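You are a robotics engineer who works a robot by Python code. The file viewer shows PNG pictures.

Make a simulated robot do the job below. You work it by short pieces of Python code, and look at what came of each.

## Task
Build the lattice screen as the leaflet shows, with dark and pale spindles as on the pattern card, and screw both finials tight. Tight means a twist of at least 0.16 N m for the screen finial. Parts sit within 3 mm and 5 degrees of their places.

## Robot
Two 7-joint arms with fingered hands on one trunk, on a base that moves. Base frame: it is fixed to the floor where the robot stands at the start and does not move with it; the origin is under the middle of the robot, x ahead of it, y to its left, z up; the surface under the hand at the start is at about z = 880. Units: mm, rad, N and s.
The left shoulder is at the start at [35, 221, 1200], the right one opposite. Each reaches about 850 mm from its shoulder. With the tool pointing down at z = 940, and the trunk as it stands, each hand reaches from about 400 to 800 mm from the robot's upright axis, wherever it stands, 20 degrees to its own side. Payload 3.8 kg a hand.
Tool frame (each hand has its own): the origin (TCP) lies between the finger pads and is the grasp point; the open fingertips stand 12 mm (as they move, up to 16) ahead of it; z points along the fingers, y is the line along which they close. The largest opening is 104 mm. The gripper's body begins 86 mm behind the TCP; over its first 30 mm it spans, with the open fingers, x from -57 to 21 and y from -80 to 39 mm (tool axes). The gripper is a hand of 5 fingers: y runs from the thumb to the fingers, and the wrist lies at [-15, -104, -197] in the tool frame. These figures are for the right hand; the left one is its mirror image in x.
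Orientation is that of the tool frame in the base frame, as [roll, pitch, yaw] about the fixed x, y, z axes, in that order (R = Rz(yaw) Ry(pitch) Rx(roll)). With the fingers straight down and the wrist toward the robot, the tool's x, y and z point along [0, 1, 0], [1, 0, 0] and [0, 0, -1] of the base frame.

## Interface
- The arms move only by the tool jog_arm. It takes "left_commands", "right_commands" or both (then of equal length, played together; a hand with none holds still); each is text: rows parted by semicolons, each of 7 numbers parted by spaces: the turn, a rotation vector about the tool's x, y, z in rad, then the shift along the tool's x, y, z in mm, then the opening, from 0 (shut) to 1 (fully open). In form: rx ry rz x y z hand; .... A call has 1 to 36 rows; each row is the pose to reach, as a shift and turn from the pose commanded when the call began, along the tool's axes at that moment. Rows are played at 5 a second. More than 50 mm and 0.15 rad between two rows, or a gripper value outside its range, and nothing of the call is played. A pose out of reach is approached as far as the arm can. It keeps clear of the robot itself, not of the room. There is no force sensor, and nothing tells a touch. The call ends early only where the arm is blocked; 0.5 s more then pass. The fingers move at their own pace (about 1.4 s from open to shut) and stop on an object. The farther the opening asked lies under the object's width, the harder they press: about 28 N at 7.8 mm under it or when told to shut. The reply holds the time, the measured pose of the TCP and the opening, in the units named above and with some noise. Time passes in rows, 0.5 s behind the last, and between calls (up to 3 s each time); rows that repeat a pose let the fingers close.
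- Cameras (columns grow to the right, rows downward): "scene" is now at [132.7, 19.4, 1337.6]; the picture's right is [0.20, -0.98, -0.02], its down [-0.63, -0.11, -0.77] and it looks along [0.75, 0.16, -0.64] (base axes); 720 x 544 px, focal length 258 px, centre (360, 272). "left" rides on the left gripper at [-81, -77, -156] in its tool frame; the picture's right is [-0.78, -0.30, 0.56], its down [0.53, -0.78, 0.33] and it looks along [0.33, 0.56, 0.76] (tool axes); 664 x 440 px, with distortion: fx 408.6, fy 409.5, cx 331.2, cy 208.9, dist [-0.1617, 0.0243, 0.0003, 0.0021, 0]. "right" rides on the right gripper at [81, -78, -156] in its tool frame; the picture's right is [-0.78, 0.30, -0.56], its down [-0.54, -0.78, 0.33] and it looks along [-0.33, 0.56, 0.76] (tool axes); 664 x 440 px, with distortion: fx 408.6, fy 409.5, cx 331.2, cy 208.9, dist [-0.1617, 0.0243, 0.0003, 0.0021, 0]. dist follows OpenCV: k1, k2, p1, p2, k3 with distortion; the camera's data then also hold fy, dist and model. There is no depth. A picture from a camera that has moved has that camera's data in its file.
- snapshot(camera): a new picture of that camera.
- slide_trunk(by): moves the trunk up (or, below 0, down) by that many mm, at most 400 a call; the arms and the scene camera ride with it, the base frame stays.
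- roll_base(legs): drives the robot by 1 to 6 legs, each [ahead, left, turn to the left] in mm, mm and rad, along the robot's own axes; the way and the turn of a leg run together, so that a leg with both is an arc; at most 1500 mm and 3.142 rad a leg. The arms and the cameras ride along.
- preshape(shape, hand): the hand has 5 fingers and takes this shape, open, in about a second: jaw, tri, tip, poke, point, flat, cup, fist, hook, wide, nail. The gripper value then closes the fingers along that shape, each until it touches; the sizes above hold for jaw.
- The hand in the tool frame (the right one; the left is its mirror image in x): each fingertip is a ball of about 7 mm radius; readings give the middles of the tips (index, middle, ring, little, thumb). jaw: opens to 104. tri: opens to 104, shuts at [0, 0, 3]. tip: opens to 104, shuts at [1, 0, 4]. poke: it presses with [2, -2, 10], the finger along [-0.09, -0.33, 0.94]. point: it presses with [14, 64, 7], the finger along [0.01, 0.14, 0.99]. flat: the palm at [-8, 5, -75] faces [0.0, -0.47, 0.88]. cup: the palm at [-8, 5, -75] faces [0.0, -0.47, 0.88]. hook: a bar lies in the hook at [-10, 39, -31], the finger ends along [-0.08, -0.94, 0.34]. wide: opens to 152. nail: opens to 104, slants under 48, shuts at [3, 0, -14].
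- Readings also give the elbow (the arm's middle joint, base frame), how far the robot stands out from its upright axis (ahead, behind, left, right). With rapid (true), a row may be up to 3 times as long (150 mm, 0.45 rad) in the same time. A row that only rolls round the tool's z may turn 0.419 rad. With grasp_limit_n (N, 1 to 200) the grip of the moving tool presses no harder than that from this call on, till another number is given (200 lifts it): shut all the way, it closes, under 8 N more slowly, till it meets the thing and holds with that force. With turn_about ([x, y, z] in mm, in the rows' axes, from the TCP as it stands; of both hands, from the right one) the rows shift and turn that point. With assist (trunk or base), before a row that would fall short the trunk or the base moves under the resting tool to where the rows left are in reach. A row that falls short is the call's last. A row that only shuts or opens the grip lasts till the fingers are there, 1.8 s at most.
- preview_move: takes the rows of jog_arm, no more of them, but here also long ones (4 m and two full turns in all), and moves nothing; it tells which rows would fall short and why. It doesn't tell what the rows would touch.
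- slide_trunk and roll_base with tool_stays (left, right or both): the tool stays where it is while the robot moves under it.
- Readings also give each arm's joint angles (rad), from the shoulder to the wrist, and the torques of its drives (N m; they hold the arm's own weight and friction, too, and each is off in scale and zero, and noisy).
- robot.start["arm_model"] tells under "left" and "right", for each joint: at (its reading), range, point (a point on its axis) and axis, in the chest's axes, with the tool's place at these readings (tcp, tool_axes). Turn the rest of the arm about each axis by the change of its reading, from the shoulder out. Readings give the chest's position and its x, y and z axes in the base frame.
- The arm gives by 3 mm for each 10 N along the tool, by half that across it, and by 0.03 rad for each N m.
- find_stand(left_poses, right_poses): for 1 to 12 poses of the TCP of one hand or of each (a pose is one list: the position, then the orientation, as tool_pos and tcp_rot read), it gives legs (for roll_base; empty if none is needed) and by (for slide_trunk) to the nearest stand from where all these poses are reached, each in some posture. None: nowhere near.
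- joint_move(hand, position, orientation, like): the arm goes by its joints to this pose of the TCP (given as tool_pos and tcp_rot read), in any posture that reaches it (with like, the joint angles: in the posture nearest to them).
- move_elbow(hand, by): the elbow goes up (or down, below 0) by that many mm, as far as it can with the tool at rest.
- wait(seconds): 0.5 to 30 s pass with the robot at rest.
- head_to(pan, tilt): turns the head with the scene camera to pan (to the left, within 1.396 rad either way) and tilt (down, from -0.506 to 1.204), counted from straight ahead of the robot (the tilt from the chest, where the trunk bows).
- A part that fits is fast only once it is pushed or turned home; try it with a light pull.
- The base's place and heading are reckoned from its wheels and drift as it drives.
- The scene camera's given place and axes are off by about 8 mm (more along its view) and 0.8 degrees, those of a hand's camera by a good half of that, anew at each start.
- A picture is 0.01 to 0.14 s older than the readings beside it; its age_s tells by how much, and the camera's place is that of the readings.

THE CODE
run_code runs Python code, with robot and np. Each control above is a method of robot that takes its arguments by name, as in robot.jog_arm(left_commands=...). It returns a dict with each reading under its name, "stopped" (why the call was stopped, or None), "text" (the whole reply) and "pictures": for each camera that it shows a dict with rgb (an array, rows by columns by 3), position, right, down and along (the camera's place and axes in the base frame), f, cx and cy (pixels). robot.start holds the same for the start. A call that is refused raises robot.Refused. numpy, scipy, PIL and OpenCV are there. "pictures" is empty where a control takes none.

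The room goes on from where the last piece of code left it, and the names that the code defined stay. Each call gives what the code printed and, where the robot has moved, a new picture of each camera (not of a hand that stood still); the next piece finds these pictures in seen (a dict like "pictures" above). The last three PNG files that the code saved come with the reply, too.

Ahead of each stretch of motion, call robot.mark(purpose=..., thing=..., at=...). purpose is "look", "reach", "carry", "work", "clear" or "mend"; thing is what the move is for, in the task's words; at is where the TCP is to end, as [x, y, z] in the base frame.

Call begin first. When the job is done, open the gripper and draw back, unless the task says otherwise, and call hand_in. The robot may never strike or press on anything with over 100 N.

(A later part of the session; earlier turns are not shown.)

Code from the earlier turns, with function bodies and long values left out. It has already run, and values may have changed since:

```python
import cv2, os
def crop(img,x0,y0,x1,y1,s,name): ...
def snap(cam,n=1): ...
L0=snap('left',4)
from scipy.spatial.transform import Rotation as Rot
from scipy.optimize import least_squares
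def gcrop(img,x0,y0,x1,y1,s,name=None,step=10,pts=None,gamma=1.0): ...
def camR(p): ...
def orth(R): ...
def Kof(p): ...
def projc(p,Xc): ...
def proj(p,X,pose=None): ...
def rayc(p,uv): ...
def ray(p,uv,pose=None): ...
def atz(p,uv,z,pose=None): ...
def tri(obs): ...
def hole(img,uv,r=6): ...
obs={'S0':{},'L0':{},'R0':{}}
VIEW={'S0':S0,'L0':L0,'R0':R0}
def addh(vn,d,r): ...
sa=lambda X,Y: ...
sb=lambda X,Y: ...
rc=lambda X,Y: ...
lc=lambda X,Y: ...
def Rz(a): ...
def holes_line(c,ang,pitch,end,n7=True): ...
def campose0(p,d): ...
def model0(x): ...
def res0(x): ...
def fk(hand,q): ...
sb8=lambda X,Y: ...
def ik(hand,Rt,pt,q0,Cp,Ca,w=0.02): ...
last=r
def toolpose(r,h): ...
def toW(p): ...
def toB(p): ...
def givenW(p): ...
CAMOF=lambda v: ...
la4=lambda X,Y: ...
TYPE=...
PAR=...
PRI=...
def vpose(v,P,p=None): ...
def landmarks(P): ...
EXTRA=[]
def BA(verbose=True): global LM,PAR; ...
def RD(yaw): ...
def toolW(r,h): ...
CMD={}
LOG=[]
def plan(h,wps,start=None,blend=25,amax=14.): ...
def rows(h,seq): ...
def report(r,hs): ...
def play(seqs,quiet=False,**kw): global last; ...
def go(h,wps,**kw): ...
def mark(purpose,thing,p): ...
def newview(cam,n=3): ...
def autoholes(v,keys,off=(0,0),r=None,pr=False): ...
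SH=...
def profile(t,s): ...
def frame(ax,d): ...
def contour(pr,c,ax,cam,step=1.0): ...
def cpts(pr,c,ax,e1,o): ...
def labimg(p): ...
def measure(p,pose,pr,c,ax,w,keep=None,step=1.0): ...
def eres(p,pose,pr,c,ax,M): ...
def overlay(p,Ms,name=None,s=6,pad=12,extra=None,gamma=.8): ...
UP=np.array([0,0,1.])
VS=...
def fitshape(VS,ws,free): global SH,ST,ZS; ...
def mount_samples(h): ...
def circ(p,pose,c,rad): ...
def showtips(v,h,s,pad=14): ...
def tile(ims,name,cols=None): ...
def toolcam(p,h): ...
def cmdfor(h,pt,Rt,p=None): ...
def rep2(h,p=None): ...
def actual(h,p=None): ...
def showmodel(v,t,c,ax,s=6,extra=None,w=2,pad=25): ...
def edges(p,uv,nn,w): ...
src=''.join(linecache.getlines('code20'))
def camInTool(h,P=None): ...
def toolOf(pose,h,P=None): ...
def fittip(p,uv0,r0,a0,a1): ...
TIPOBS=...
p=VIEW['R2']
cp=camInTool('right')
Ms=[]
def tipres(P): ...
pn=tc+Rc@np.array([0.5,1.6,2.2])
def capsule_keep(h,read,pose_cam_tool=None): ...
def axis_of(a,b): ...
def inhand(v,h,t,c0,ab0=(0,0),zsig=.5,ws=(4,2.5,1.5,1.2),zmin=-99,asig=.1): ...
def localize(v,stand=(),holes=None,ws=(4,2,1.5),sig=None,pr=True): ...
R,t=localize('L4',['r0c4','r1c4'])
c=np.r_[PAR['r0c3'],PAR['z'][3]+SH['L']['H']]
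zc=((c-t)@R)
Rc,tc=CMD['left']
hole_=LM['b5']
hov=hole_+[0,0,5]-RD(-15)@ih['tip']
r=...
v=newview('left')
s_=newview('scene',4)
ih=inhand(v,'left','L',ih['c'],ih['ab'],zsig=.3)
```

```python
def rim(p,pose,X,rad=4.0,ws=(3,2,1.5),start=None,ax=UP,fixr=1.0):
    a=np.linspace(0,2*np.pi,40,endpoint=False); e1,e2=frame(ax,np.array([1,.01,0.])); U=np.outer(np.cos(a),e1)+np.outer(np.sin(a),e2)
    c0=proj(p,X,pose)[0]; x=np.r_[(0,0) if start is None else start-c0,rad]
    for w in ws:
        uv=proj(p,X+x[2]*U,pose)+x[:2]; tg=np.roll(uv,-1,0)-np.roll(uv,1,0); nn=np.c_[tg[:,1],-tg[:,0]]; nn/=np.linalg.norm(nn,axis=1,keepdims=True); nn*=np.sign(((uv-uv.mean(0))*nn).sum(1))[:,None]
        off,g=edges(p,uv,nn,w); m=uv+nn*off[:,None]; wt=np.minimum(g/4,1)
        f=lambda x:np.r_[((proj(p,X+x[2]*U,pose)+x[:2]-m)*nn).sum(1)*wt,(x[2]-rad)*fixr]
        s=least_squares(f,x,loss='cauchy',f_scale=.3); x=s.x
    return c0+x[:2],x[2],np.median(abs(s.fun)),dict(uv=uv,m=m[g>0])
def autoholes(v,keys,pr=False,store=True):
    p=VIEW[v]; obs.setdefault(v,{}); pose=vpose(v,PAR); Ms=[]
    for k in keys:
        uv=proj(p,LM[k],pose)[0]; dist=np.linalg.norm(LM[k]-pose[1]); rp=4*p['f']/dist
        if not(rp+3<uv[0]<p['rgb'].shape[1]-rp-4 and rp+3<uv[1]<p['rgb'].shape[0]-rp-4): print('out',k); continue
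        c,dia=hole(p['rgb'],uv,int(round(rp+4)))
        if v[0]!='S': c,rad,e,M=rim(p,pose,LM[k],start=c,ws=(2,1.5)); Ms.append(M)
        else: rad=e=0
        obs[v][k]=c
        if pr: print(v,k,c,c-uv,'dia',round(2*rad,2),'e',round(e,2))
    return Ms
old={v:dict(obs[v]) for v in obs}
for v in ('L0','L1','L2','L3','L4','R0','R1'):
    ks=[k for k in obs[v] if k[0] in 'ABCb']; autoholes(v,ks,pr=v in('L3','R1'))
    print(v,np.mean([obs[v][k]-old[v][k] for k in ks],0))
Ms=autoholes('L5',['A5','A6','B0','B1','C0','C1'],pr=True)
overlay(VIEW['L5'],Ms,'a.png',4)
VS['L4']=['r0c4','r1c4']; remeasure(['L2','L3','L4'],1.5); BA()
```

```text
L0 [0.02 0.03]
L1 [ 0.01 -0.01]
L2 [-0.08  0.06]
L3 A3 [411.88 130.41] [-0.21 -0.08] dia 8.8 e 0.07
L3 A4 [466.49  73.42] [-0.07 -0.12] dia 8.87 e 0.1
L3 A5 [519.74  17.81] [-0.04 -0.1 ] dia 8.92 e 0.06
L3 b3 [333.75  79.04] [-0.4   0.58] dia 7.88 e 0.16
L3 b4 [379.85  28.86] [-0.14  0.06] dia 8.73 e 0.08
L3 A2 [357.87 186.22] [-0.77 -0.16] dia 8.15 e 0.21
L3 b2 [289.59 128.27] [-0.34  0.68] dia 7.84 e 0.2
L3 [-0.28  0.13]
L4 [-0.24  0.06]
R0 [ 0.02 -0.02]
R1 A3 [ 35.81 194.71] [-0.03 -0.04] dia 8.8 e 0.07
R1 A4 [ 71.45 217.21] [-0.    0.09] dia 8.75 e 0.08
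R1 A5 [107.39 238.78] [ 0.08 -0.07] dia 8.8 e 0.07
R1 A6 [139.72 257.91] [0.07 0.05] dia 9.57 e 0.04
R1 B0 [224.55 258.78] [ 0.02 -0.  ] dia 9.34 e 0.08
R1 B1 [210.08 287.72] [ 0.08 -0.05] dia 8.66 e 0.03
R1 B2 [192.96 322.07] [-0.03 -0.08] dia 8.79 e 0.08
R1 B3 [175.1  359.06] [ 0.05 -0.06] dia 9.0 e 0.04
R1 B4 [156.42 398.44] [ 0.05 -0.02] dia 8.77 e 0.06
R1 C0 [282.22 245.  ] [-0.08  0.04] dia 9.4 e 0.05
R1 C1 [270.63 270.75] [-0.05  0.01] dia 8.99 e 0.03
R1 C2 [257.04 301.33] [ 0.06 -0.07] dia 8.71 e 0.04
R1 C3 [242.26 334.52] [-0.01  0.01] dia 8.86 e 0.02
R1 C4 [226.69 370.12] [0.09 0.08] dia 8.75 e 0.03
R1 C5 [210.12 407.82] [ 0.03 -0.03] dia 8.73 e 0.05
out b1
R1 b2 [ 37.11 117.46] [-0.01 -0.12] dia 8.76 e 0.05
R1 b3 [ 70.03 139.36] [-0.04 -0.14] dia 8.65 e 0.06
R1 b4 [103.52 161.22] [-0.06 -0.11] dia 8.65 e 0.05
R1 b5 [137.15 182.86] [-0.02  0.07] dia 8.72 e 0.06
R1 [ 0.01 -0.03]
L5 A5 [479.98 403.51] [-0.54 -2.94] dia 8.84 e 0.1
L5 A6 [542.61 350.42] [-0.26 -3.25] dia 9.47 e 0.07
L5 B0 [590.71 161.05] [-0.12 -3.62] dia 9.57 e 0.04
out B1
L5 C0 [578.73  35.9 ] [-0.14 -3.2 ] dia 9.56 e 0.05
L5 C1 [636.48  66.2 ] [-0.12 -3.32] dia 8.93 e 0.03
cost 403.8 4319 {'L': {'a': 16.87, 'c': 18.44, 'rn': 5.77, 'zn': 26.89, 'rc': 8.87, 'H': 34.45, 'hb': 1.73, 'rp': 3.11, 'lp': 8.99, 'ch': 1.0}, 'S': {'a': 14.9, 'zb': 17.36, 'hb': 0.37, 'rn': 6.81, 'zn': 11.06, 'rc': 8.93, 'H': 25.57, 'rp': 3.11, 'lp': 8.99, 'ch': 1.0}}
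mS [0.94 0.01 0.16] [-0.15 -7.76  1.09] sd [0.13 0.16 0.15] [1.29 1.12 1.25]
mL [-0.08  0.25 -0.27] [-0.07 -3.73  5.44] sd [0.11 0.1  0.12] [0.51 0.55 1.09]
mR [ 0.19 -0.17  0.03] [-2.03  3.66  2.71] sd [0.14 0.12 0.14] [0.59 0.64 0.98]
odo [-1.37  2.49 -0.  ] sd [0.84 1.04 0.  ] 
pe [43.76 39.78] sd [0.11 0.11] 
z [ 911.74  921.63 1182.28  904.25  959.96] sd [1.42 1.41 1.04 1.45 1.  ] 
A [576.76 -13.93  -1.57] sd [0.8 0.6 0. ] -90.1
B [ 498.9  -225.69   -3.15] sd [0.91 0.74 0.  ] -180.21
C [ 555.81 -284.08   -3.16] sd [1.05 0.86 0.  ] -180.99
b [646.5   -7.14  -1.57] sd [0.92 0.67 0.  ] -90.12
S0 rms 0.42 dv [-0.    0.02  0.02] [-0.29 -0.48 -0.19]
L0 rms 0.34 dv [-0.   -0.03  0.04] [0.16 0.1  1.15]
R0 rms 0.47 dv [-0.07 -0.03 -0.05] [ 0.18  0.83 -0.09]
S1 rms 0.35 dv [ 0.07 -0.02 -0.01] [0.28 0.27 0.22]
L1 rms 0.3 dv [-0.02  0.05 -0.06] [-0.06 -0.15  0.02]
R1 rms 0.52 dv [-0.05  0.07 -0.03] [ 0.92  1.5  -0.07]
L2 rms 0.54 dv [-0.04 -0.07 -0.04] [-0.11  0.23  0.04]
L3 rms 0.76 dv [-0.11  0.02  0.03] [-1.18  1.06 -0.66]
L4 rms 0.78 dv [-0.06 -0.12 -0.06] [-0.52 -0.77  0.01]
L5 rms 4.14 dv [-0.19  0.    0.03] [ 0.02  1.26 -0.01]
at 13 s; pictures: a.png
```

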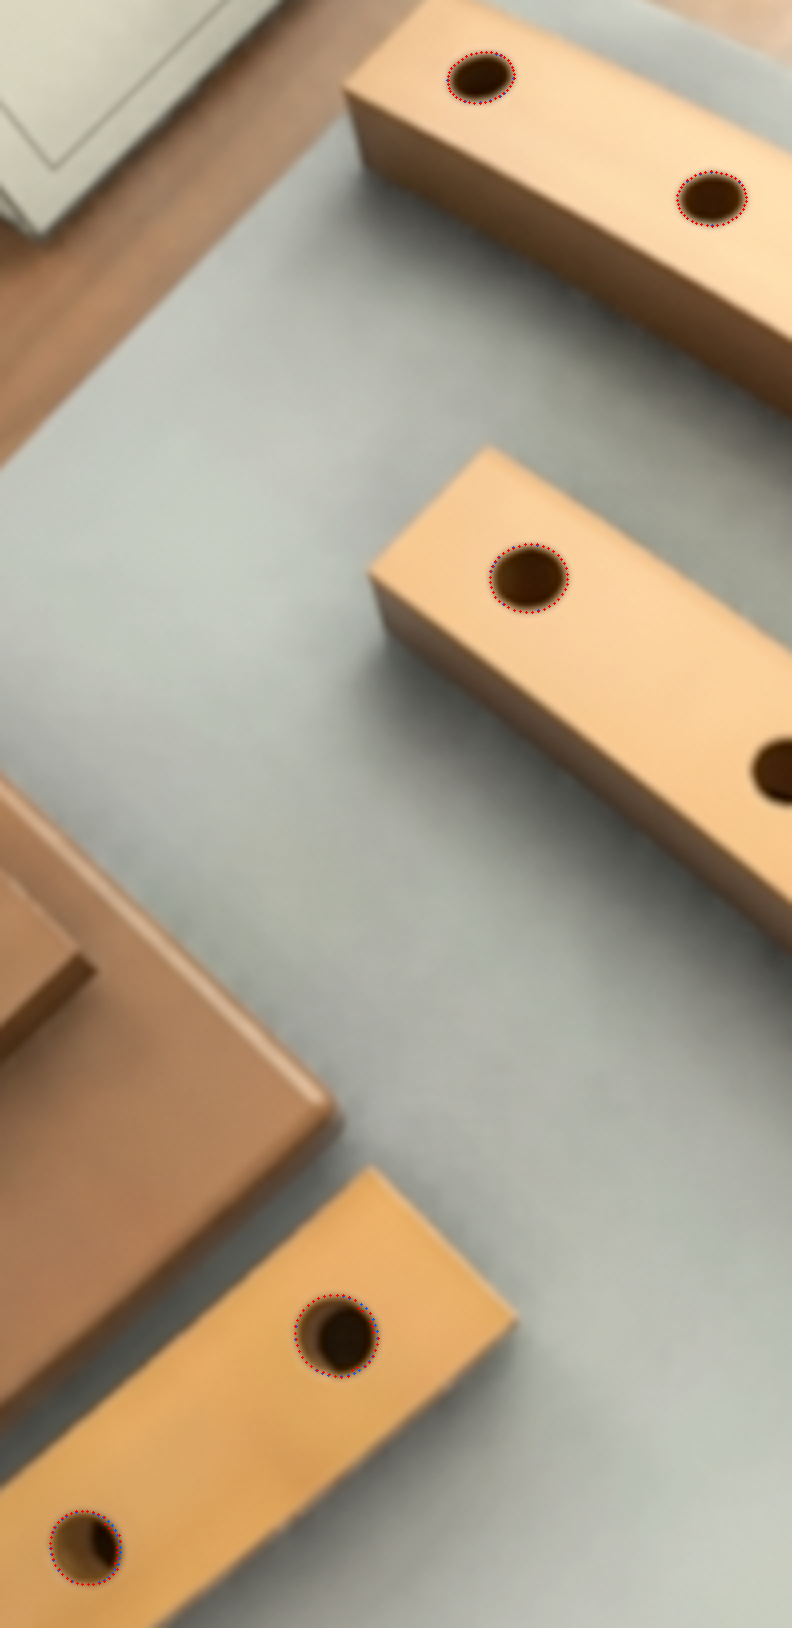

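```python
class Sol: pass
def gn(f,x,jac,n=5):
    for it in range(n):
        r=f(x); J=jac(x); w=(1+(r/3)**2)**-.25
        c0=(np.sqrt(1+(r/3)**2)-1).sum(); dx=-np.linalg.lstsq(J*w[:,None],r*w,rcond=1e-12)[0]
        for a in (1,.5,.25,.1):
            r1=f(x+a*dx); c1=(np.sqrt(1+(r1/3)**2)-1).sum()
            if c1<c0: x=x+a*dx; break
        if c0-c1<1e-3: break
    s=Sol(); s.x=x; s.fun=f(x); s.jac=J*w[:,None]; s.cost=9*c1; return s
i0=src.index('def BA('); i1=src.index('import time')
exec(src[i0:i1].replace("least_squares(lambda x:np.concatenate(parts(x)),np.concatenate([PAR[k] for k in keys]),jac,x_scale='jac',loss='soft_l1',f_scale=3,max_nfev=nfev)","gn(lambda x:np.concatenate(parts(x)),np.concatenate([PAR[k] for k in keys]),jac,nfev)"),globals())
def autoholes(v,keys,pr=False):
    p=VIEW[v]; obs.setdefault(v,{}); pose=vpose(v,PAR); Ms=[]
    for k in keys:
        uv=proj(p,LM[k],pose)[0]; dist=np.linalg.norm(LM[k]-pose[1]); rp=4.4*p['f']/dist
        if not(rp+2<uv[0]<p['rgb'].shape[1]-rp-3 and rp+2<uv[1]<p['rgb'].shape[0]-rp-3): print('out',k); continue
        c,dia=hole(p['rgb'],uv,int(round(rp+4))); rad=e=0
        if v[0]!='S': c,rad,e,M=rim(p,pose,LM[k],rad=4.72 if k[1] in '06' else 4.38,start=c,ws=(2,1.5,1.2),fixr=5); Ms.append(M)
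        obs[v][k]=c
        if pr: print(v,k,c,c-uv,'dia',round(2*rad,2),'e',round(e,2))
    return Ms
for v in ('L0','L1','L2','L3','L4','R0','R1'): autoholes(v,[k for k in obs[v] if k[0] in 'ABCb'],pr=v=='L3')
autoholes('L5',['A5','A6','B0','B1','C0','C1'])
BA()
def aim(v,h,ih,target):
    R,t=toolOf(vpose(v,PAR),h); tip=R@ih['tip']+t; ax=R@ih['ax']
    print('peg tip - hole',tip-target,'lean deg',np.degrees(ax[:2]),'tool-cmd',t-VIEW[v]['cmd'][h][1]); return tip,ax
tip,ax=aim('L5','left',ih,LM['b5'])
p=VIEW['L5']; ps=vpose('L5',PAR); a=np.linspace(0,6.28,40); U=np.c_[np.cos(a),np.sin(a),0*a]
overlay(p,[dict(uv=proj(p,LM['b5']+4.38*U,ps),m=proj(p,tip+2.7*U,ps))],'a.png',14,20,gamma=.6)
```

```text
L3 A3 [411.9  130.41] [-0.1  -0.06] dia 8.82 e 0.05
L3 A4 [466.53  73.41] [ 0.07 -0.09] dia 8.87 e 0.08
L3 A5 [519.75  17.81] [ 0.07 -0.05] dia 8.91 e 0.06
L3 b3 [334.23  78.35] [ 0.16 -0.14] dia 8.8 e 0.06
L3 b4 [379.86  28.86] [-0.04  0.04] dia 8.78 e 0.05
L3 A2 [358.38 186.22] [-0.17 -0.16] dia 8.71 e 0.08
L3 b2 [289.53 128.3 ] [-0.33  0.67] dia 7.98 e 0.25
out b1
out B1
cost 328.3 4319 {'L': {'a': 16.9, 'c': 18.4, 'rn': 5.78, 'zn': 26.88, 'rc': 8.87, 'H': 34.56, 'hb': 1.7, 'rp': 3.04, 'lp': 9.1, 'ch': 1.0}, 'S': {'a': 14.91, 'zb': 17.35, 'hb': 0.37, 'rn': 6.83, 'zn': 11.06, 'rc': 8.93, 'H': 25.71, 'rp': 3.04, 'lp': 9.1, 'ch': 1.0}}
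mS [ 0.93 -0.01  0.13] [-0.04 -7.71  0.79] sd [0.13 0.16 0.14] [1.27 1.1  1.23]
mL [-0.04  0.26 -0.31] [-0.12 -3.43  5.98] sd [0.1  0.09 0.12] [0.49 0.53 1.05]
mR [ 0.26 -0.18  0.  ] [-1.95  3.95  2.77] sd [0.14 0.12 0.14] [0.57 0.62 0.95]
odo [-1.39  2.71 -0.  ] sd [0.82 1.04 0.  ] 
pe [43.83 39.79] sd [0.11 0.1 ] 
z [ 911.34  921.47 1182.2   903.48  959.96] sd [1.37 1.36 1.01 1.41 1.  ] 
A [577.08 -14.03  -1.57] sd [0.78 0.59 0.  ] -90.1
B [ 499.21 -226.09   -3.14] sd [0.88 0.72 0.  ] -180.18
C [ 556.22 -284.5    -3.16] sd [1.01 0.83 0.  ] -180.95
b [646.61  -7.13  -1.57] sd [0.89 0.65 0.  ] -90.09
S0 rms 0.42 dv [-0.    0.02  0.01] [-0.32 -0.43 -0.2 ]
L0 rms 0.34 dv [ 0.   -0.    0.05] [0.   0.26 1.14]
R0 rms 0.49 dv [-0.07 -0.03 -0.06] [0.41 0.86 0.03]
S1 rms 0.35 dv [ 0.06 -0.02  0.  ] [0.32 0.23 0.22]
L1 rms 0.35 dv [-0.01  0.08 -0.01] [-0.17 -0.23 -0.06]
R1 rms 0.58 dv [-0.05  0.09 -0.03] [ 1.    1.65 -0.19]
L2 rms 0.52 dv [-0.04 -0.04 -0.  ] [-0.15  0.05 -0.13]
L3 rms 0.5 dv [-0.04  0.    0.04] [-0.91  1.11 -0.68]
L4 rms 0.51 dv [ 0.   -0.11 -0.05] [-0.34 -0.75 -0.02]
L5 rms 0.27 dv [-0.11  0.04 -0.08] [0.37 1.14 0.35]
peg tip - hole [-2.68  1.12  7.01] lean deg [ 2.71 -0.68] tool-cmd [-2.66  0.32  1.92]
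at 13 s; pictures: a.png
```

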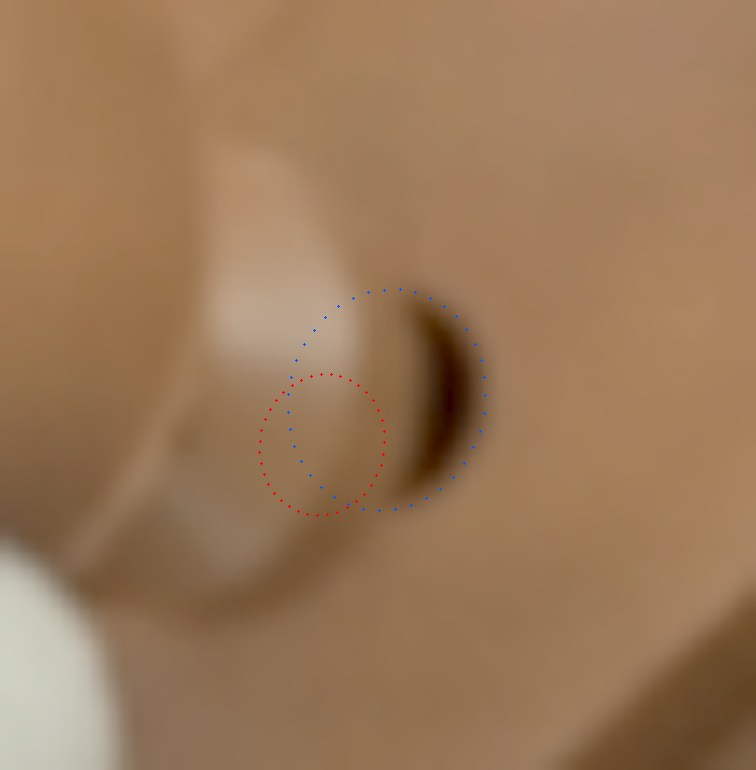

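```python
obs['L3'].pop('b2'); obs['L4'].pop('b2')
R,t=toolOf(vpose('L4',PAR),'left'); zc=(np.r_[PAR['r0c3'],PAR['z'][3]+SH['L']['H']]-t)@R; print(zc)
ih=inhand('L5','left','L',np.r_[ih['c'][:2],zc[2]],ih['ab'],zsig=.2)
def align(ax):
    k=np.cross(ax,UP); s=np.linalg.norm(k); return Rot.from_rotvec(k/max(s,1e-9)*np.arcsin(s)).as_matrix()
def corrected(v,h,ih,target,upright=True):
    R,t=toolOf(vpose(v,PAR),h); Q=align(R@ih['ax']) if upright else np.eye(3); Rn=Q@R; tn=target-Rn@ih['tip']
    Rc,tc=CMD[h]; return tc+(tn-t),Q@Rc
pc,Rc=corrected('L5','left',ih,LM['b5']+[0,0,2.5])
r=go('left',[(pc,Rc,None,6)])
v=newview('left'); autoholes(v,['A5','A6','B0','B1','C0','C1']); localize(v)
ih=inhand(v,'left','L',ih['c'],ih['ab'],zsig=.1); tip,ax=aim(v,'left',ih,LM['b5'])
```

```text
[0.06 0.29 3.16]
L5 in hand c [-0.11  2.    3.19] tilt deg [0.1  2.59] peg tip [-0.18  0.03 46.8 ] infl -0.11 med 0.2 n 168 sd [0.13 0.13 0.2 ] [0.22 0.19]
left at [646.39 -95.27 970.2 ] err [-0.7  -0.81  1.4 ] rot [ 0.06  0.38 -0.03] w 26.9 q [ 1.37  0.   -1.18  1.    0.69 -1.17  0.7 ]
out B1
L6 tool [645.19 -94.24 969.99] -cmd [-1.9   0.22  1.19] rot-cmd [ 0.11  0.23 -0.04] dv [-0.01  0.02 -0.07] [ 0.   -0.47 -0.8 ] rms 0.45
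L6 in hand c [-0.2   2.    3.19] tilt deg [0.29 2.6 ] peg tip [-0.43  0.02 46.81] infl -0.15 med 0.24 n 153 sd [0.1  0.12 0.1 ] [0.26 0.21]
peg tip - hole [ 0.52 -0.36  1.75] lean deg [0.26 0.2 ] tool-cmd [-1.9   0.22  1.19]
at 14 s; pictures: scene, left
```

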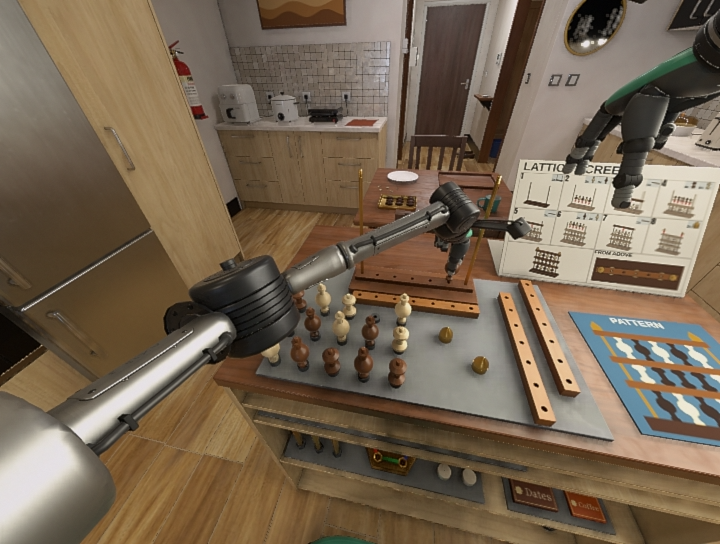

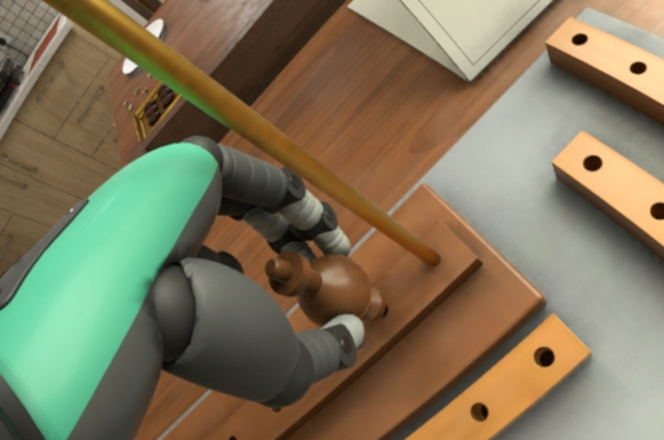

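```python
Rc,tc=CMD['left']; d=np.array([-.4,.3,0])
tq0=np.array(last['left_joint torques'])
r=go('left',[(tc+d+[0,0,-4],None,None,3),(tc+d+[0,0,-13.4],None,None,4)])
print(tq0,r['left_joint torques'],r['left_fingertips'])
v=newview('left'); autoholes(v,['A5','A6','B0','B1','C0','C1']); localize(v)
ih2=inhand(v,'left','L',ih['c'],ih['ab'],zsig=2,zmin=-34.7); tip,ax=aim(v,'left',ih2,LM['b5'])
ih2=inhand(v,'left','L',ih['c'],ih['ab'],zsig=.2,zmin=-34.7); tip,ax=aim(v,'left',ih2,LM['b5'])
overlay(VIEW[v],[ih2['M']],'a.png',6,pad=30)
```

```text
left at [645.54 -94.41 958.4 ] err [-1.15 -0.25  3.  ] rot [ 0.08 -0.21 -0.32] w 26.9 q [ 1.35  0.01 -1.19  1.    0.67 -1.15  0.71]
[18.03 -1.45  6.28  2.63 -0.29  0.52 -0.1 ] [15.43, -1.42, 4.55, 1.14, -0.19, 0.27, -0.11] [[-10.7, 21.4, 4.6], [9.2, 22.1, 2.7], [24.9, -3.6, -66.2], [37.2, -5.6, -71.8], [-0.9, -18.3, 2.3]]
out B1
L7 tool [644.48 -93.68 959.34] -cmd [-2.21  0.48  3.93] rot-cmd [ 0.1  -0.38 -0.11] dv [-0.02 -0.02 -0.01] [-0.65 -0.54 -0.74] rms 0.45
L7 in hand c [0.66 2.73 4.43] tilt deg [1.18 3.53] peg tip [-0.23  0.05 48.  ] infl -0.04 med 0.19 n 163 sd [0.54 0.51 0.97] [0.33 0.27]
peg tip - hole [  0.46   0.36 -10.07] lean deg [0.76 0.82] tool-cmd [-2.21  0.48  3.93]
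L7 in hand c [0.02 2.07 3.22] tilt deg [0.7  3.21] peg tip [-0.52 -0.37 46.81] infl -0.09 med 0.23 n 159 sd [0.14 0.13 0.2 ] [0.27 0.19]
peg tip - hole [-0.08  0.2  -8.9 ] lean deg [0.33 0.45] tool-cmd [-2.21  0.48  3.93]
at 15 s; pictures: scene, left, a.png
```

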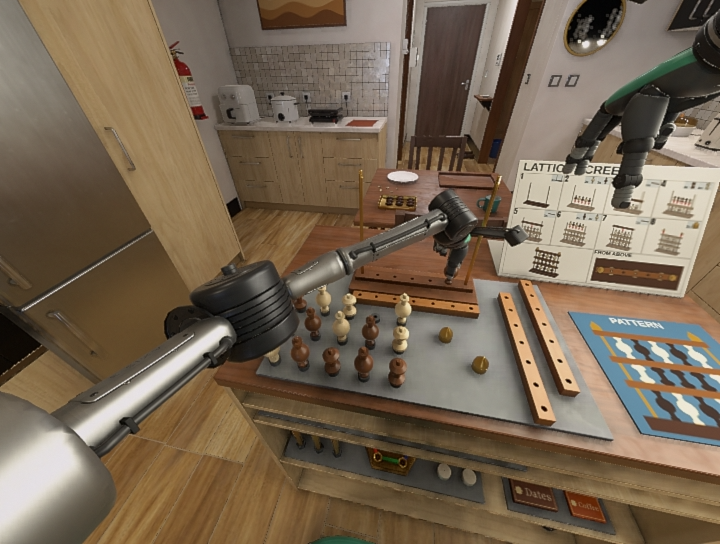

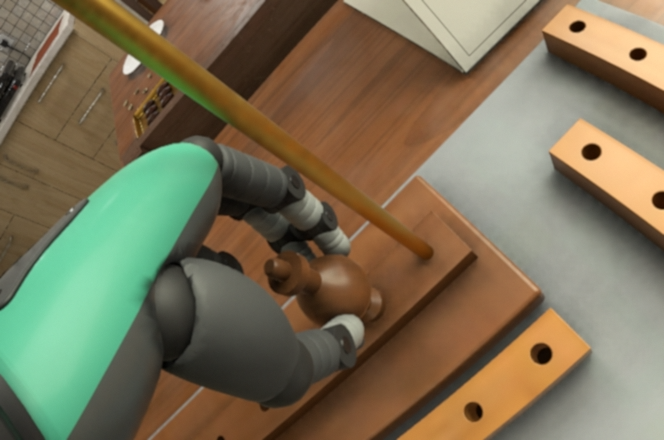

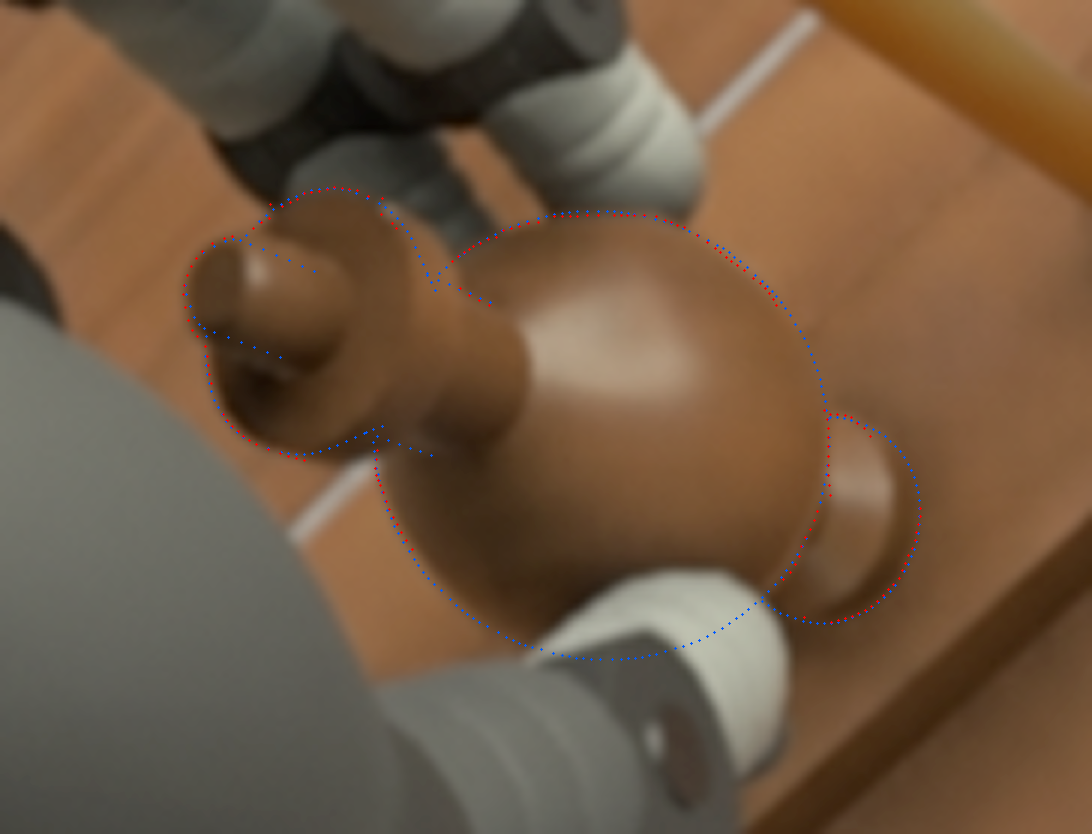

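```python
from matplotlib.path import Path as _P
```

```text
Traceback (most recent call last):
  File "code31", line 2, in <module>
    from matplotlib.path import Path as _P
ModuleNotFoundError: No module named 'matplotlib'
at 15 s; pictures: none, as the robot has not moved
```

```python
_poly=np.array([(0,295),(85,190),(150,140),(205,128),(228,143),(292,145),(345,212),(358,255),(320,272),(250,268),(300,325),(345,305),(385,335),(385,395),(300,445),(0,445)])
HM={}
for h in('left','right'):
    m=np.zeros((440,664),np.uint8); cv2.fillPoly(m,[_poly if h=='left' else (_poly*[-1,1]+[666,-6])],1); HM[h]=cv2.dilate(m,np.ones((7,7),np.uint8))>0
def inmask(h,uv,m=0):
    uv=np.atleast_2d(uv); out=(uv[:,0]<m+2)|(uv[:,0]>661-m)|(uv[:,1]<m+2)|(uv[:,1]>437-m)
    return out|HM[h][np.clip(uv[:,1].astype(int),0,439),np.clip(uv[:,0].astype(int),0,663)]
ONMAT=set(TYPE)-{'r0c3'}; PLACED={(0,5):('L',LM['b5']+[0,0,SH['L']['H']])}; HOLES=[n+str(i) for n in 'ABC' for i in range(7)]+['b1','b2','b3','b4']
BOXES=[]; HELD={}
def matc(k): return np.r_[PAR[k],PAR['z'][3]+SH[TYPE[k][1]]['H']]
def occluded(cam,X,skip=None,extra=(),mg=1.5):
    X=np.atleast_2d(X); V=cam-X; V=V/np.linalg.norm(V,axis=1,keepdims=True); Y=X[:,None]+np.arange(2,200,2.)[None,:,None]*V[:,None]; o=np.zeros(len(X),bool)
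    for k,(t,c) in list(PLACED.items())+[(k,(TYPE[k][1],matc(k))) for k in ONMAT]+list(extra):
        if k==skip: continue
        pr=profile(t,SH[t]); o|=(np.linalg.norm(Y[...,:2]-c[:2],axis=-1)<np.interp(Y[...,2]-c[2],pr[:,0]+np.arange(len(pr))*1e-6,pr[:,1]+mg,0,0)).any(1)
    for k in('b0','b6'): o|=((np.linalg.norm(Y[...,:2]-LM[k][:2],axis=-1)<4+mg)&(Y[...,2]<PAR['z'][2]+2)&(Y[...,2]>PAR['z'][1])).any(1)
    for lo,hi in BOXES: o|=((Y>lo)&(Y<hi)).all(-1).any(1)
    return o
_a=np.linspace(0,6.28,10); _U=np.c_[np.cos(_a),np.sin(_a),0*_a]
def infront(p,pose,X):
    Xc=(np.atleast_2d(X)-pose[1])@pose[0]; return (Xc[:,2]>30)&(np.hypot(Xc[:,0],Xc[:,1])<1.25*Xc[:,2])
def loc(v,held=None,pr=True,nost=()):
    """locate a hand view from every free hole and standing spindle in it"""
    p=VIEW[v]; h=CAMOF(v); PAR.setdefault('v'+v,np.zeros(6)); pose=vpose(v,PAR); ex=[]
    if held is not None:
        R,t=toolOf(pose,h); ex=[('h',(held['t'],R@held['c']+t))]
    ks=[k for k in HOLES if infront(p,pose,LM[k])[0] and not inmask(h,proj(p,LM[k]+7*_U,pose)).any() and not occluded(pose[1],LM[k]+6*_U,None,ex).any()]
    obs[v]={}; autoholes(v,ks)
    stand=[k for k in sorted(ONMAT) if k not in nost and infront(p,pose,matc(k))[0] and not inmask(h,proj(p,matc(k),pose),8)[0]]
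    o=obs[v]; d=PAR['v'+v].copy()
    def ps_(d):
        Q={'m'+v[0]:PAR['m'+v[0]],'v'+v:d}; return vpose(v,Q)
    Rr,tr=toolW(p['read'],h)
    for w in ((0,) if o else ())+(((2.5,1.5) if o else (5,3,1.5)) if stand else ()):
        Ms=[]
        if w:
            ps=ps_(d)
            for k in stand:
                t=TYPE[k][1]; H=SH[t]['H']; prf=profile(t,SH[t])
                M=measure(p,ps,prf,matc(k),UP,w,lambda X,uv,z:(z>-H-.1)&~inmask(h,uv)&~occluded(ps[1],X,k,ex),1.5)
                if len(M['m'])>5: Ms.append((prf,matc(k),M))
        def f(d):
            ps=ps_(d); r=[d/VSIG,(toolOf(ps,h)[1]-tr)/1.1]
            if o: r.append(((proj(p,np.array([LM[k] for k in o]),ps)-np.array(list(o.values())))/.15).ravel())
            for prf,c,M in Ms:
                e=eres(p,ps,prf,c,UP,M); r.append(np.sign(e)*np.sqrt(np.log1p((e/(.4*max(1,w/2)))**2))*.5)
            return np.concatenate(r)
        s=least_squares(f,d,x_scale=VSIG,loss='soft_l1',f_scale=3); d=s.x
    PAR['v'+v]=d; PRI['v'+v]=(np.zeros(6),VSIG); R,t=toolOf(ps_(d),h); Rc,tc=p['cmd'][h]
    e=np.abs(proj(p,np.array([LM[k] for k in o]),ps_(d))-np.array(list(o.values()))).max() if o else 0
    if pr: print(v,list(o),stand,'worst px',round(e,2),'\n   tool',t,'-cmd',t-tc,'rot-cmd',np.degrees(Rot.from_matrix(R@Rc.T).as_rotvec()),'dv',np.degrees(d[:3]),d[3:])
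    return R,t
def release_rows(h,up=2.5,o=48):
    R,t=CMD[h]; t=t+[0,0,up]
    return [(t,R,33/104),(t,R,o/104)],(R,t,o/104)
GOFF={'L':np.array([0,1.5,2.5]),'S':np.array([0,1.5,2.5+17.4])}   # where the spindle's centre is wanted, in the tool
def grasp_pose(k,yaw): R=RD(yaw); return matc(k)-R@GOFF[TYPE[k][1]],R
g,Rg=grasp_pose('r0c4',-15)
mark('clear','dark long spindle',CMD['left'][1]+[0,0,62])
rel,s0=release_rows('left'); t=s0[1]
r=play({'left':rel},quiet=True)
mark('reach','pale long spindle',g)
r=go('left',[(t+[0,0,66],None,None,25),([600,-72,1030],Rg,None,35),(g+[0,0,78],None,50,35),(g,None,None,20)])
v=newview('left'); R,t=loc(v); print('ball in tool',(matc('r0c4')-t)@R)
```

```text
left at [521.07  11.32 942.9 ] err [0.4  1.84 2.36] rot [0.01 0.27 0.03] w 49.4 q [ 1.16  0.53 -1.18  1.83  0.67 -1.38  0.92]
L8 ['A4', 'A5', 'A6', 'b4'] ['r0c4', 'r1c4'] worst px 0.11 
   tool [519.71  11.04 942.34] -cmd [-0.95  1.56  1.8 ] rot-cmd [ 0.06  0.18 -0.02] dv [-0.06  0.06 -0.04] [ 0.24 -0.35 -0.78]
ball in tool [-1.26  2.84  4.29]
at 20 s; pictures: scene, left
```

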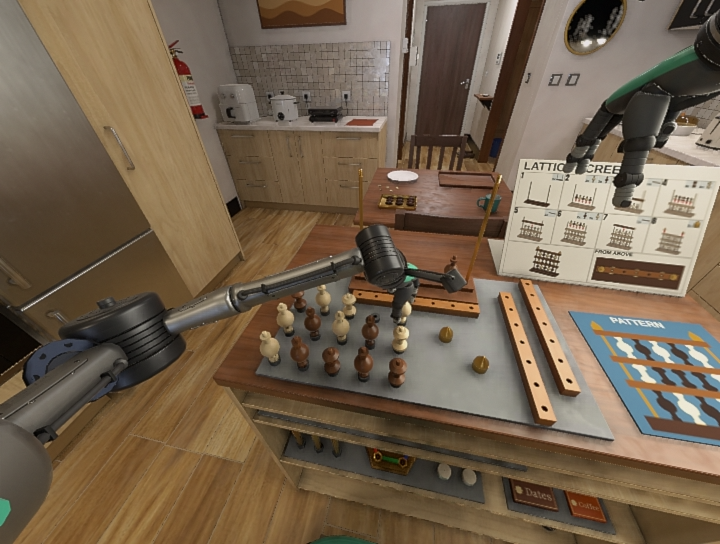

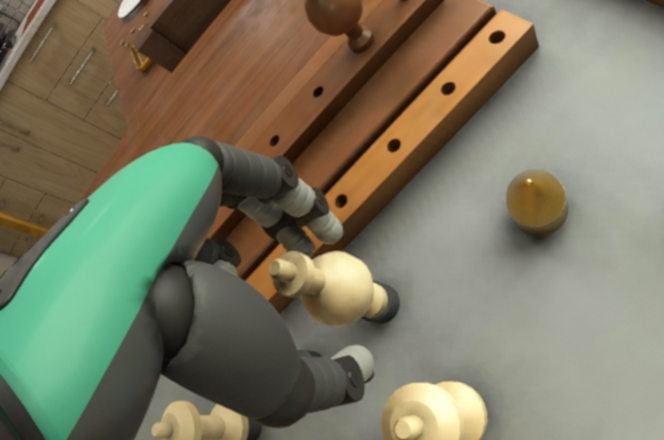

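```python
def check_placed(v,key,show=None,ws=(4,2,1.5)):
    t,c0=PLACED[key]; p=VIEW[v]; ps=vpose(v,PAR); prf=profile(t,SH[t]); H=SH[t]['H']; h=CAMOF(v); x=np.zeros(5)
    def pose(x):
        ax=np.array([x[2],x[3],1]); ax/=np.linalg.norm(ax); return c0-[0,0,H]+[x[0],x[1],x[4]]+ax*H,ax
    for w in ws:
        M=measure(p,ps,prf,*pose(x),w,lambda X,uv,z:(z>-H-.1)&(~inmask(h,uv) if h!='scene' else True)&~occluded(ps[1],X,key),1.)
        def f(x):
            e=eres(p,ps,prf,*pose(x),M); return np.r_[np.sign(e)*np.sqrt(np.log1p((e/.4)**2))*.5,x[:2]/1.,x[2:4]/.05,x[4]/.5]
        x=least_squares(f,x).x
    print(key,'foot off',x[[0,1,4]],'lean',np.degrees(x[2:4]),'top off',(x[:2]+x[2:4]*(2*H+9)),'n',len(M['m'])); return M
check_placed('L8',(0,5))
def close_on(h,k,v,force=20):
    t_=TYPE[k][1]; R,t=toolOf(vpose(v,PAR),h); Rc,tc=CMD[h]; pn=tc+(matc(k)-R@GOFF[t_]-t)
    play({h:[(pn,Rc,46/104),(pn,Rc,42/104),(pn,Rc,0)]},grasp_limit_n=force)
    v=newview(h); R,t=loc(v,nost=(k,)); zc=(matc(k)-t)@R; print('standing centre in tool',zc)
    ih=inhand(v,h,t_,zc,zsig=.2,zmin=-SH[t_]['H']-.1); ONMAT.discard(k); ih['k']=k
    return ih,v
def hover_pose(h,ih,target,yaw,lag):
    R=RD(yaw); R=align(R@ih['ax'])@R
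    return target-R@ih['tip']-lag,R
def look_hover(h,ih,target,name='a.png'):
    v=newview(h); loc(v,ih); ih2=inhand(v,h,ih['t'],ih['c'],ih['ab'],zsig=.15); aim(v,h,ih2,target)
    p=VIEW[v]; ps=vpose(v,PAR); a=np.linspace(0,6.28,30); U=np.c_[np.cos(a),np.sin(a),0*a]
    overlay(p,[ih2['M'],dict(uv=proj(p,target+4.38*U,ps),m=[])],name,5,pad=15); return ih2,v
ih,v=close_on('left','r0c4','L8')
tgt=LM['b4'].copy(); hov,Rh=hover_pose('left',ih,tgt+[0,0,3],-15,np.array([-2,.3,1.5])); tc=CMD['left'][1]
mark('carry','pale long spindle',hov-[0,0,12])
r=go('left',[(tc+[0,0,14],None,None,7),(tc+[0,0,48],None,None,25),([600,-38,992],Rh,None,35),(hov+[0,3,18],None,None,25),(hov,None,None,10)])
ih,v=look_hover('left',ih,tgt)
```

```text
(0, 5) foot off [ 0.25  0.9  -0.12] lean [ 1.64 -1.01] top off [ 2.49 -0.48] n 120
left at [521.04   9.29 940.2 ] err [-0.58  1.37  1.46] rot [-0.02  0.16 -0.09] w 25.4 q [ 1.16  0.53 -1.19  1.83  0.67 -1.38  0.92]
L9 ['A4', 'A5', 'A6', 'b4'] ['r1c4'] worst px 0.13 
   tool [520.75   9.28 939.67] -cmd [-0.87  1.36  0.94] rot-cmd [ 0.02  0.05 -0.04] dv [-0.09 -0.09 -0.03] [-0.97 -0.45 -1.25]
standing centre in tool [0.17 1.36 1.64]
L9 in hand c [1.56 0.86 1.62] tilt deg [2.47 0.16] peg tip [-0.32  0.73 45.24] infl 0.01 med 0.14 n 109 sd [0.13 0.15 0.2 ] [0.21 0.23]
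left at [646.65 -54.13 970.1 ] err [-0.64 -1.52  1.92] rot [ 0.21  0.15 -0.08] w 23.7 q [ 1.37  0.08 -1.17  1.06  0.72 -1.23  0.64]
L10 ['A4', 'A5', 'A6'] [] worst px 0.14 
   tool [646.69 -53.38 969.74] -cmd [-0.6  -0.76  1.56] rot-cmd [ 0.23  0.07 -0.13] dv [-0.06 -0.    0.09] [ 0.11  0.46 -0.58]
L10 in hand c [0.91 0.07 1.64] tilt deg [ 1.6  -1.88] peg tip [-0.31  1.5  45.26] infl -0.19 med 0.28 n 183 sd [0.11 0.09 0.15] [0.17 0.13]
peg tip - hole [ 2.1  -1.08  3.04] lean deg [-2.13 -0.54] tool-cmd [-0.6  -0.76  1.56]
at 24 s; pictures: scene, left, a.png
```

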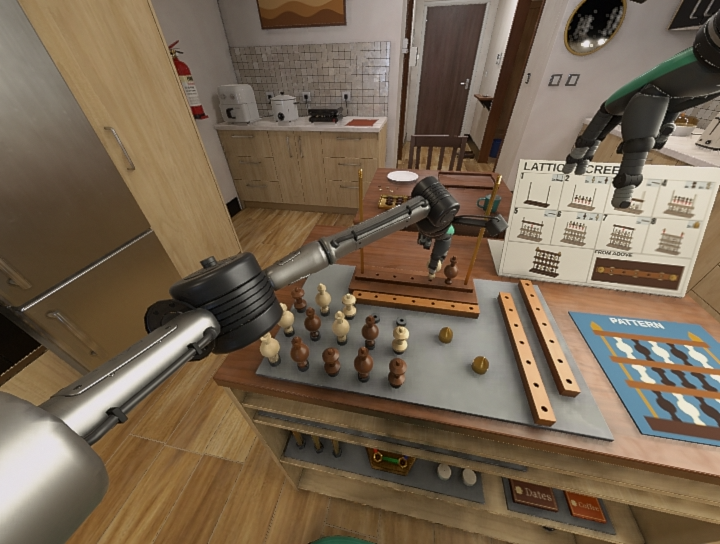

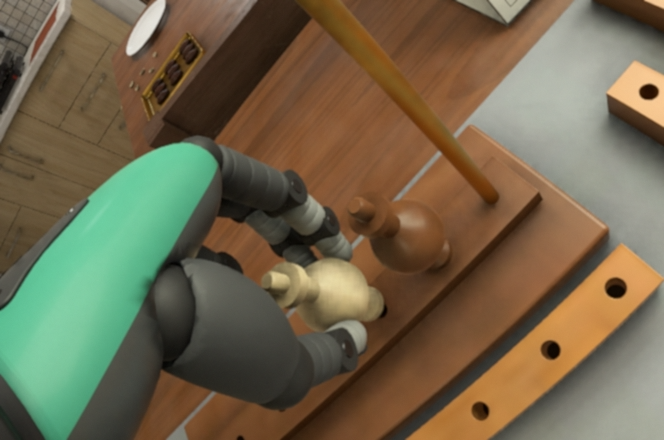

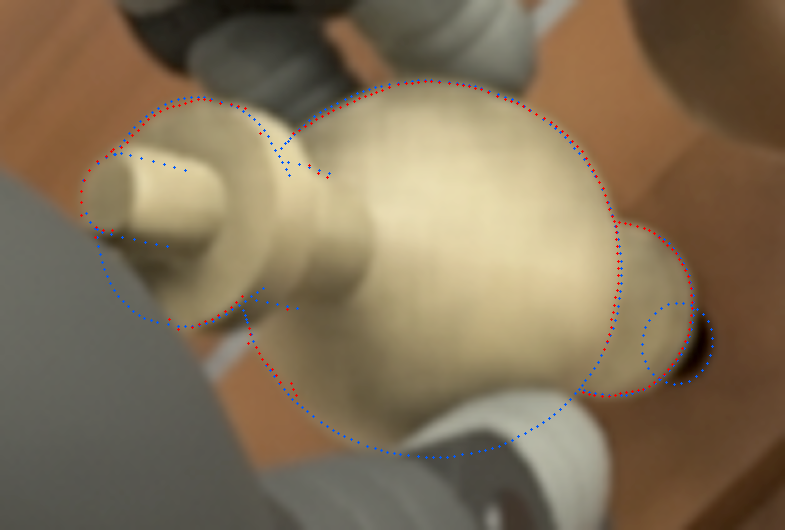

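```python
for c,r_ in LOG[-4:]: print(r_['clock'],r_['left_grip_width'],r_['left_fingertips'])
M=check_placed('L10',(0,5))
ih_=inhand('L10','left','L',ih['c'],ih['ab'],zsig=3); aim('L10','left',ih_,tgt)
tile([gcrop(VIEW[v]['rgb'],250,190,400,370,4,gamma=.7) for v in('L6','L9','L10')],'a.png')
overlay(VIEW['L10'],[M],'b.png',6)
```

```text
16.7 48.6 [[-9.0, 31.3, 3.9], [9.1, 31.3, 4.5], [25.4, -7.5, -56.0], [36.3, -9.3, -64.3], [0.1, -31.7, 2.0]]
19.7 49.4 [[-8.5, 32.3, 4.0], [9.0, 31.4, 4.2], [25.4, -7.5, -56.0], [37.6, -8.2, -62.1], [0.1, -31.7, 2.0]]
21.5 25.4 [[-9.3, 19.3, 3.9], [9.0, 20.4, 4.2], [25.2, -6.6, -57.3], [36.1, -7.7, -63.6], [0.4, -21.0, 3.0]]
24.1 23.7 [[-10.5, 19.4, 4.7], [9.0, 20.4, 4.2], [25.3, -5.0, -65.1], [37.4, -5.2, -70.5], [-1.2, -22.0, 3.2]]
(0, 5) foot off [ 0.37  0.34 -0.23] lean [0.53 0.18] top off [1.1  0.59] n 112
L10 in hand c [1.38 0.53 2.54] tilt deg [ 1.77 -1.71] peg tip [ 0.04  1.83 46.16] infl -0.08 med 0.22 n 185 sd [0.49 0.45 0.89] [0.22 0.17]
peg tip - hole [ 2.52 -0.79  2.16] lean deg [-1.92 -0.42] tool-cmd [-0.6  -0.76  1.56]
at 24 s; pictures: a.png, b.png
```

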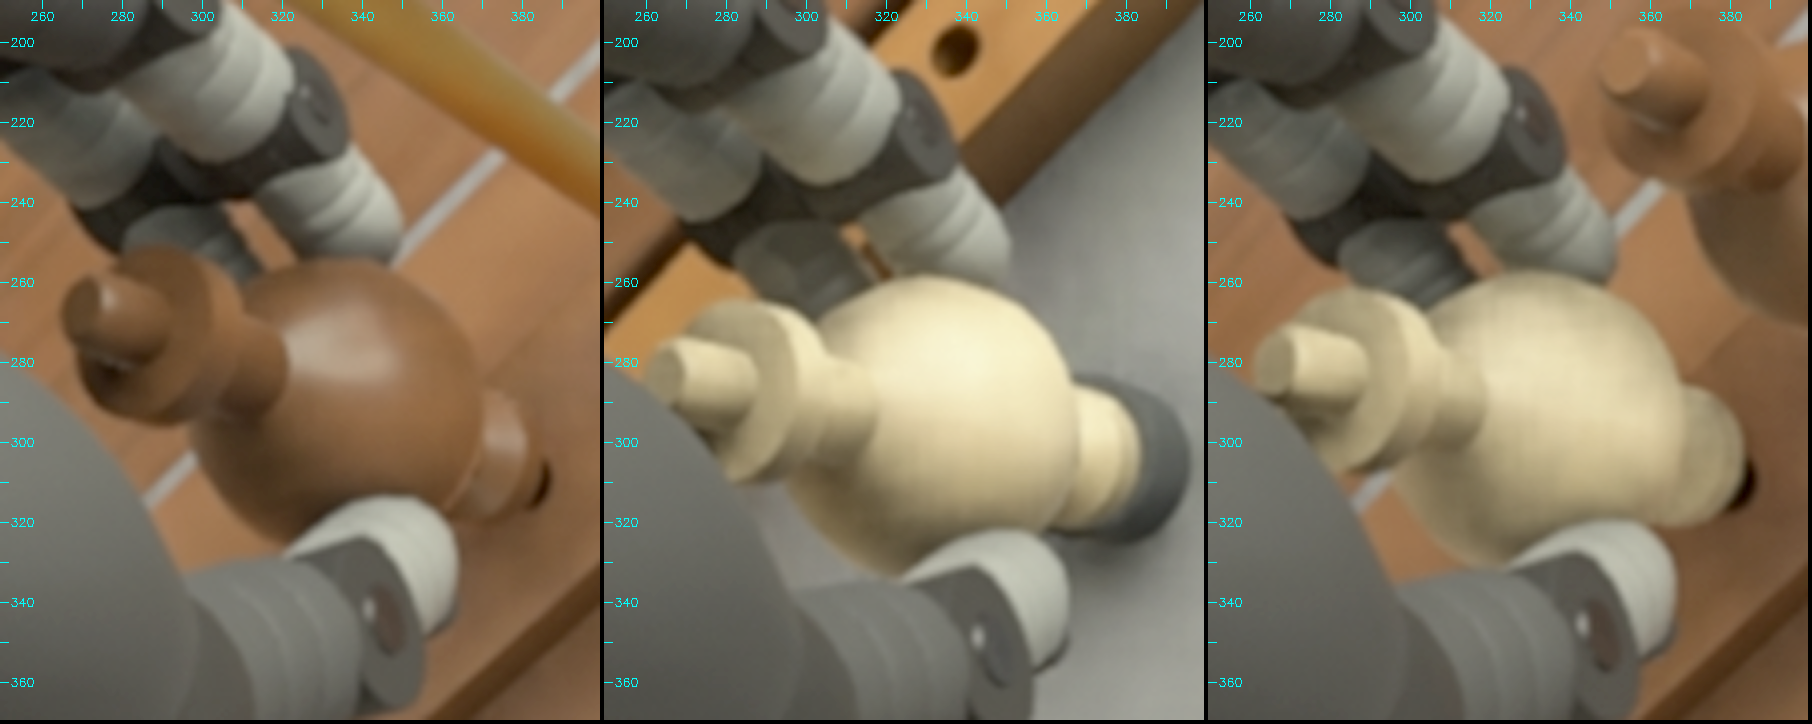

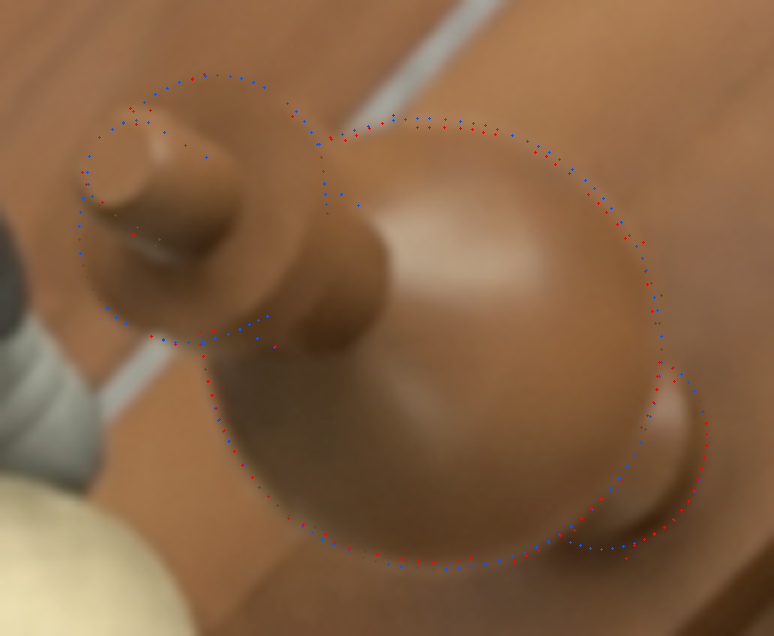

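```python
def insert(h,ih,v,tgt,tol=1.0,press=2.5):
    for it in range(3):
        tip,ax=aim(v,h,ih,tgt); e=tip-tgt
        if np.linalg.norm(e[:2])<tol+(.5 if it==0 else 0) and np.degrees(np.linalg.norm(ax[:2]))<2.2: break
        if it==2: raise RuntimeError('not aligned')
        pc,Rc=corrected(v,h,ih,tgt+[0,0,2.2]); play({h:[(pc,Rc,0),(pc,Rc,0)]},quiet=True)
        v=newview(h); loc(v,ih,pr=False); ih=inhand(v,h,ih['t'],ih['c'],ih['ab'],zsig=.1)
    lp=SH[ih['t']]['lp']; pc,Rc=corrected(v,h,ih,tgt+[0,0,min(1.5,e[2])]); z0=pc[2]-min(1.5,e[2])
    seq=[(np.r_[pc[:2],z0+dz],Rc,0) for dz in (min(1.5,e[2]),-1,-4.5,-8.5,-lp-press)]
    play({h:seq},quiet=True)
    v=newview(h); loc(v,ih); ih2=inhand(v,h,ih['t'],ih['c'],ih['ab'],zsig=.5,zmin=-SH[ih['t']]['H']-.1); tip,ax=aim(v,h,ih2,tgt)
    overlay(VIEW[v],[ih2['M']],'a.png',5,pad=15)
    return tip-tgt,v
e,v=insert('left',ih,'L10',tgt)
```

```text
peg tip - hole [ 2.1  -1.08  3.04] lean deg [-2.13 -0.54] tool-cmd [-0.6  -0.76  1.56]
L11 in hand c [ 0.83 -0.06  1.65] tilt deg [ 1.28 -2.16] peg tip [-0.14  1.58 45.27] infl -0.11 med 0.25 n 185 sd [0.08 0.08 0.1 ] [0.19 0.16]
peg tip - hole [-0.59 -0.49  2.  ] lean deg [-0.44  0.15] tool-cmd [-1.37 -1.08  1.37]
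L12 ['A4', 'A5', 'A6'] [] worst px 0.56 
   tool [645.76 -51.1  957.43] -cmd [-2.05 -0.35  3.65] rot-cmd [ 0.   -0.13 -0.17] dv [-0.02  0.03  0.05] [ 0.55 -0.4  -0.68]
L12 in hand c [0.77 0.11 1.67] tilt deg [ 1.58 -2.64] peg tip [-0.43  2.12 45.27] infl -0.1 med 0.24 n 153 sd [0.25 0.23 0.44] [0.2  0.17]
peg tip - hole [-0.15  0.45 -9.35] lean deg [-0.49  0.25] tool-cmd [-2.05 -0.35  3.65]
at 26 s; pictures: scene, left, a.png
```

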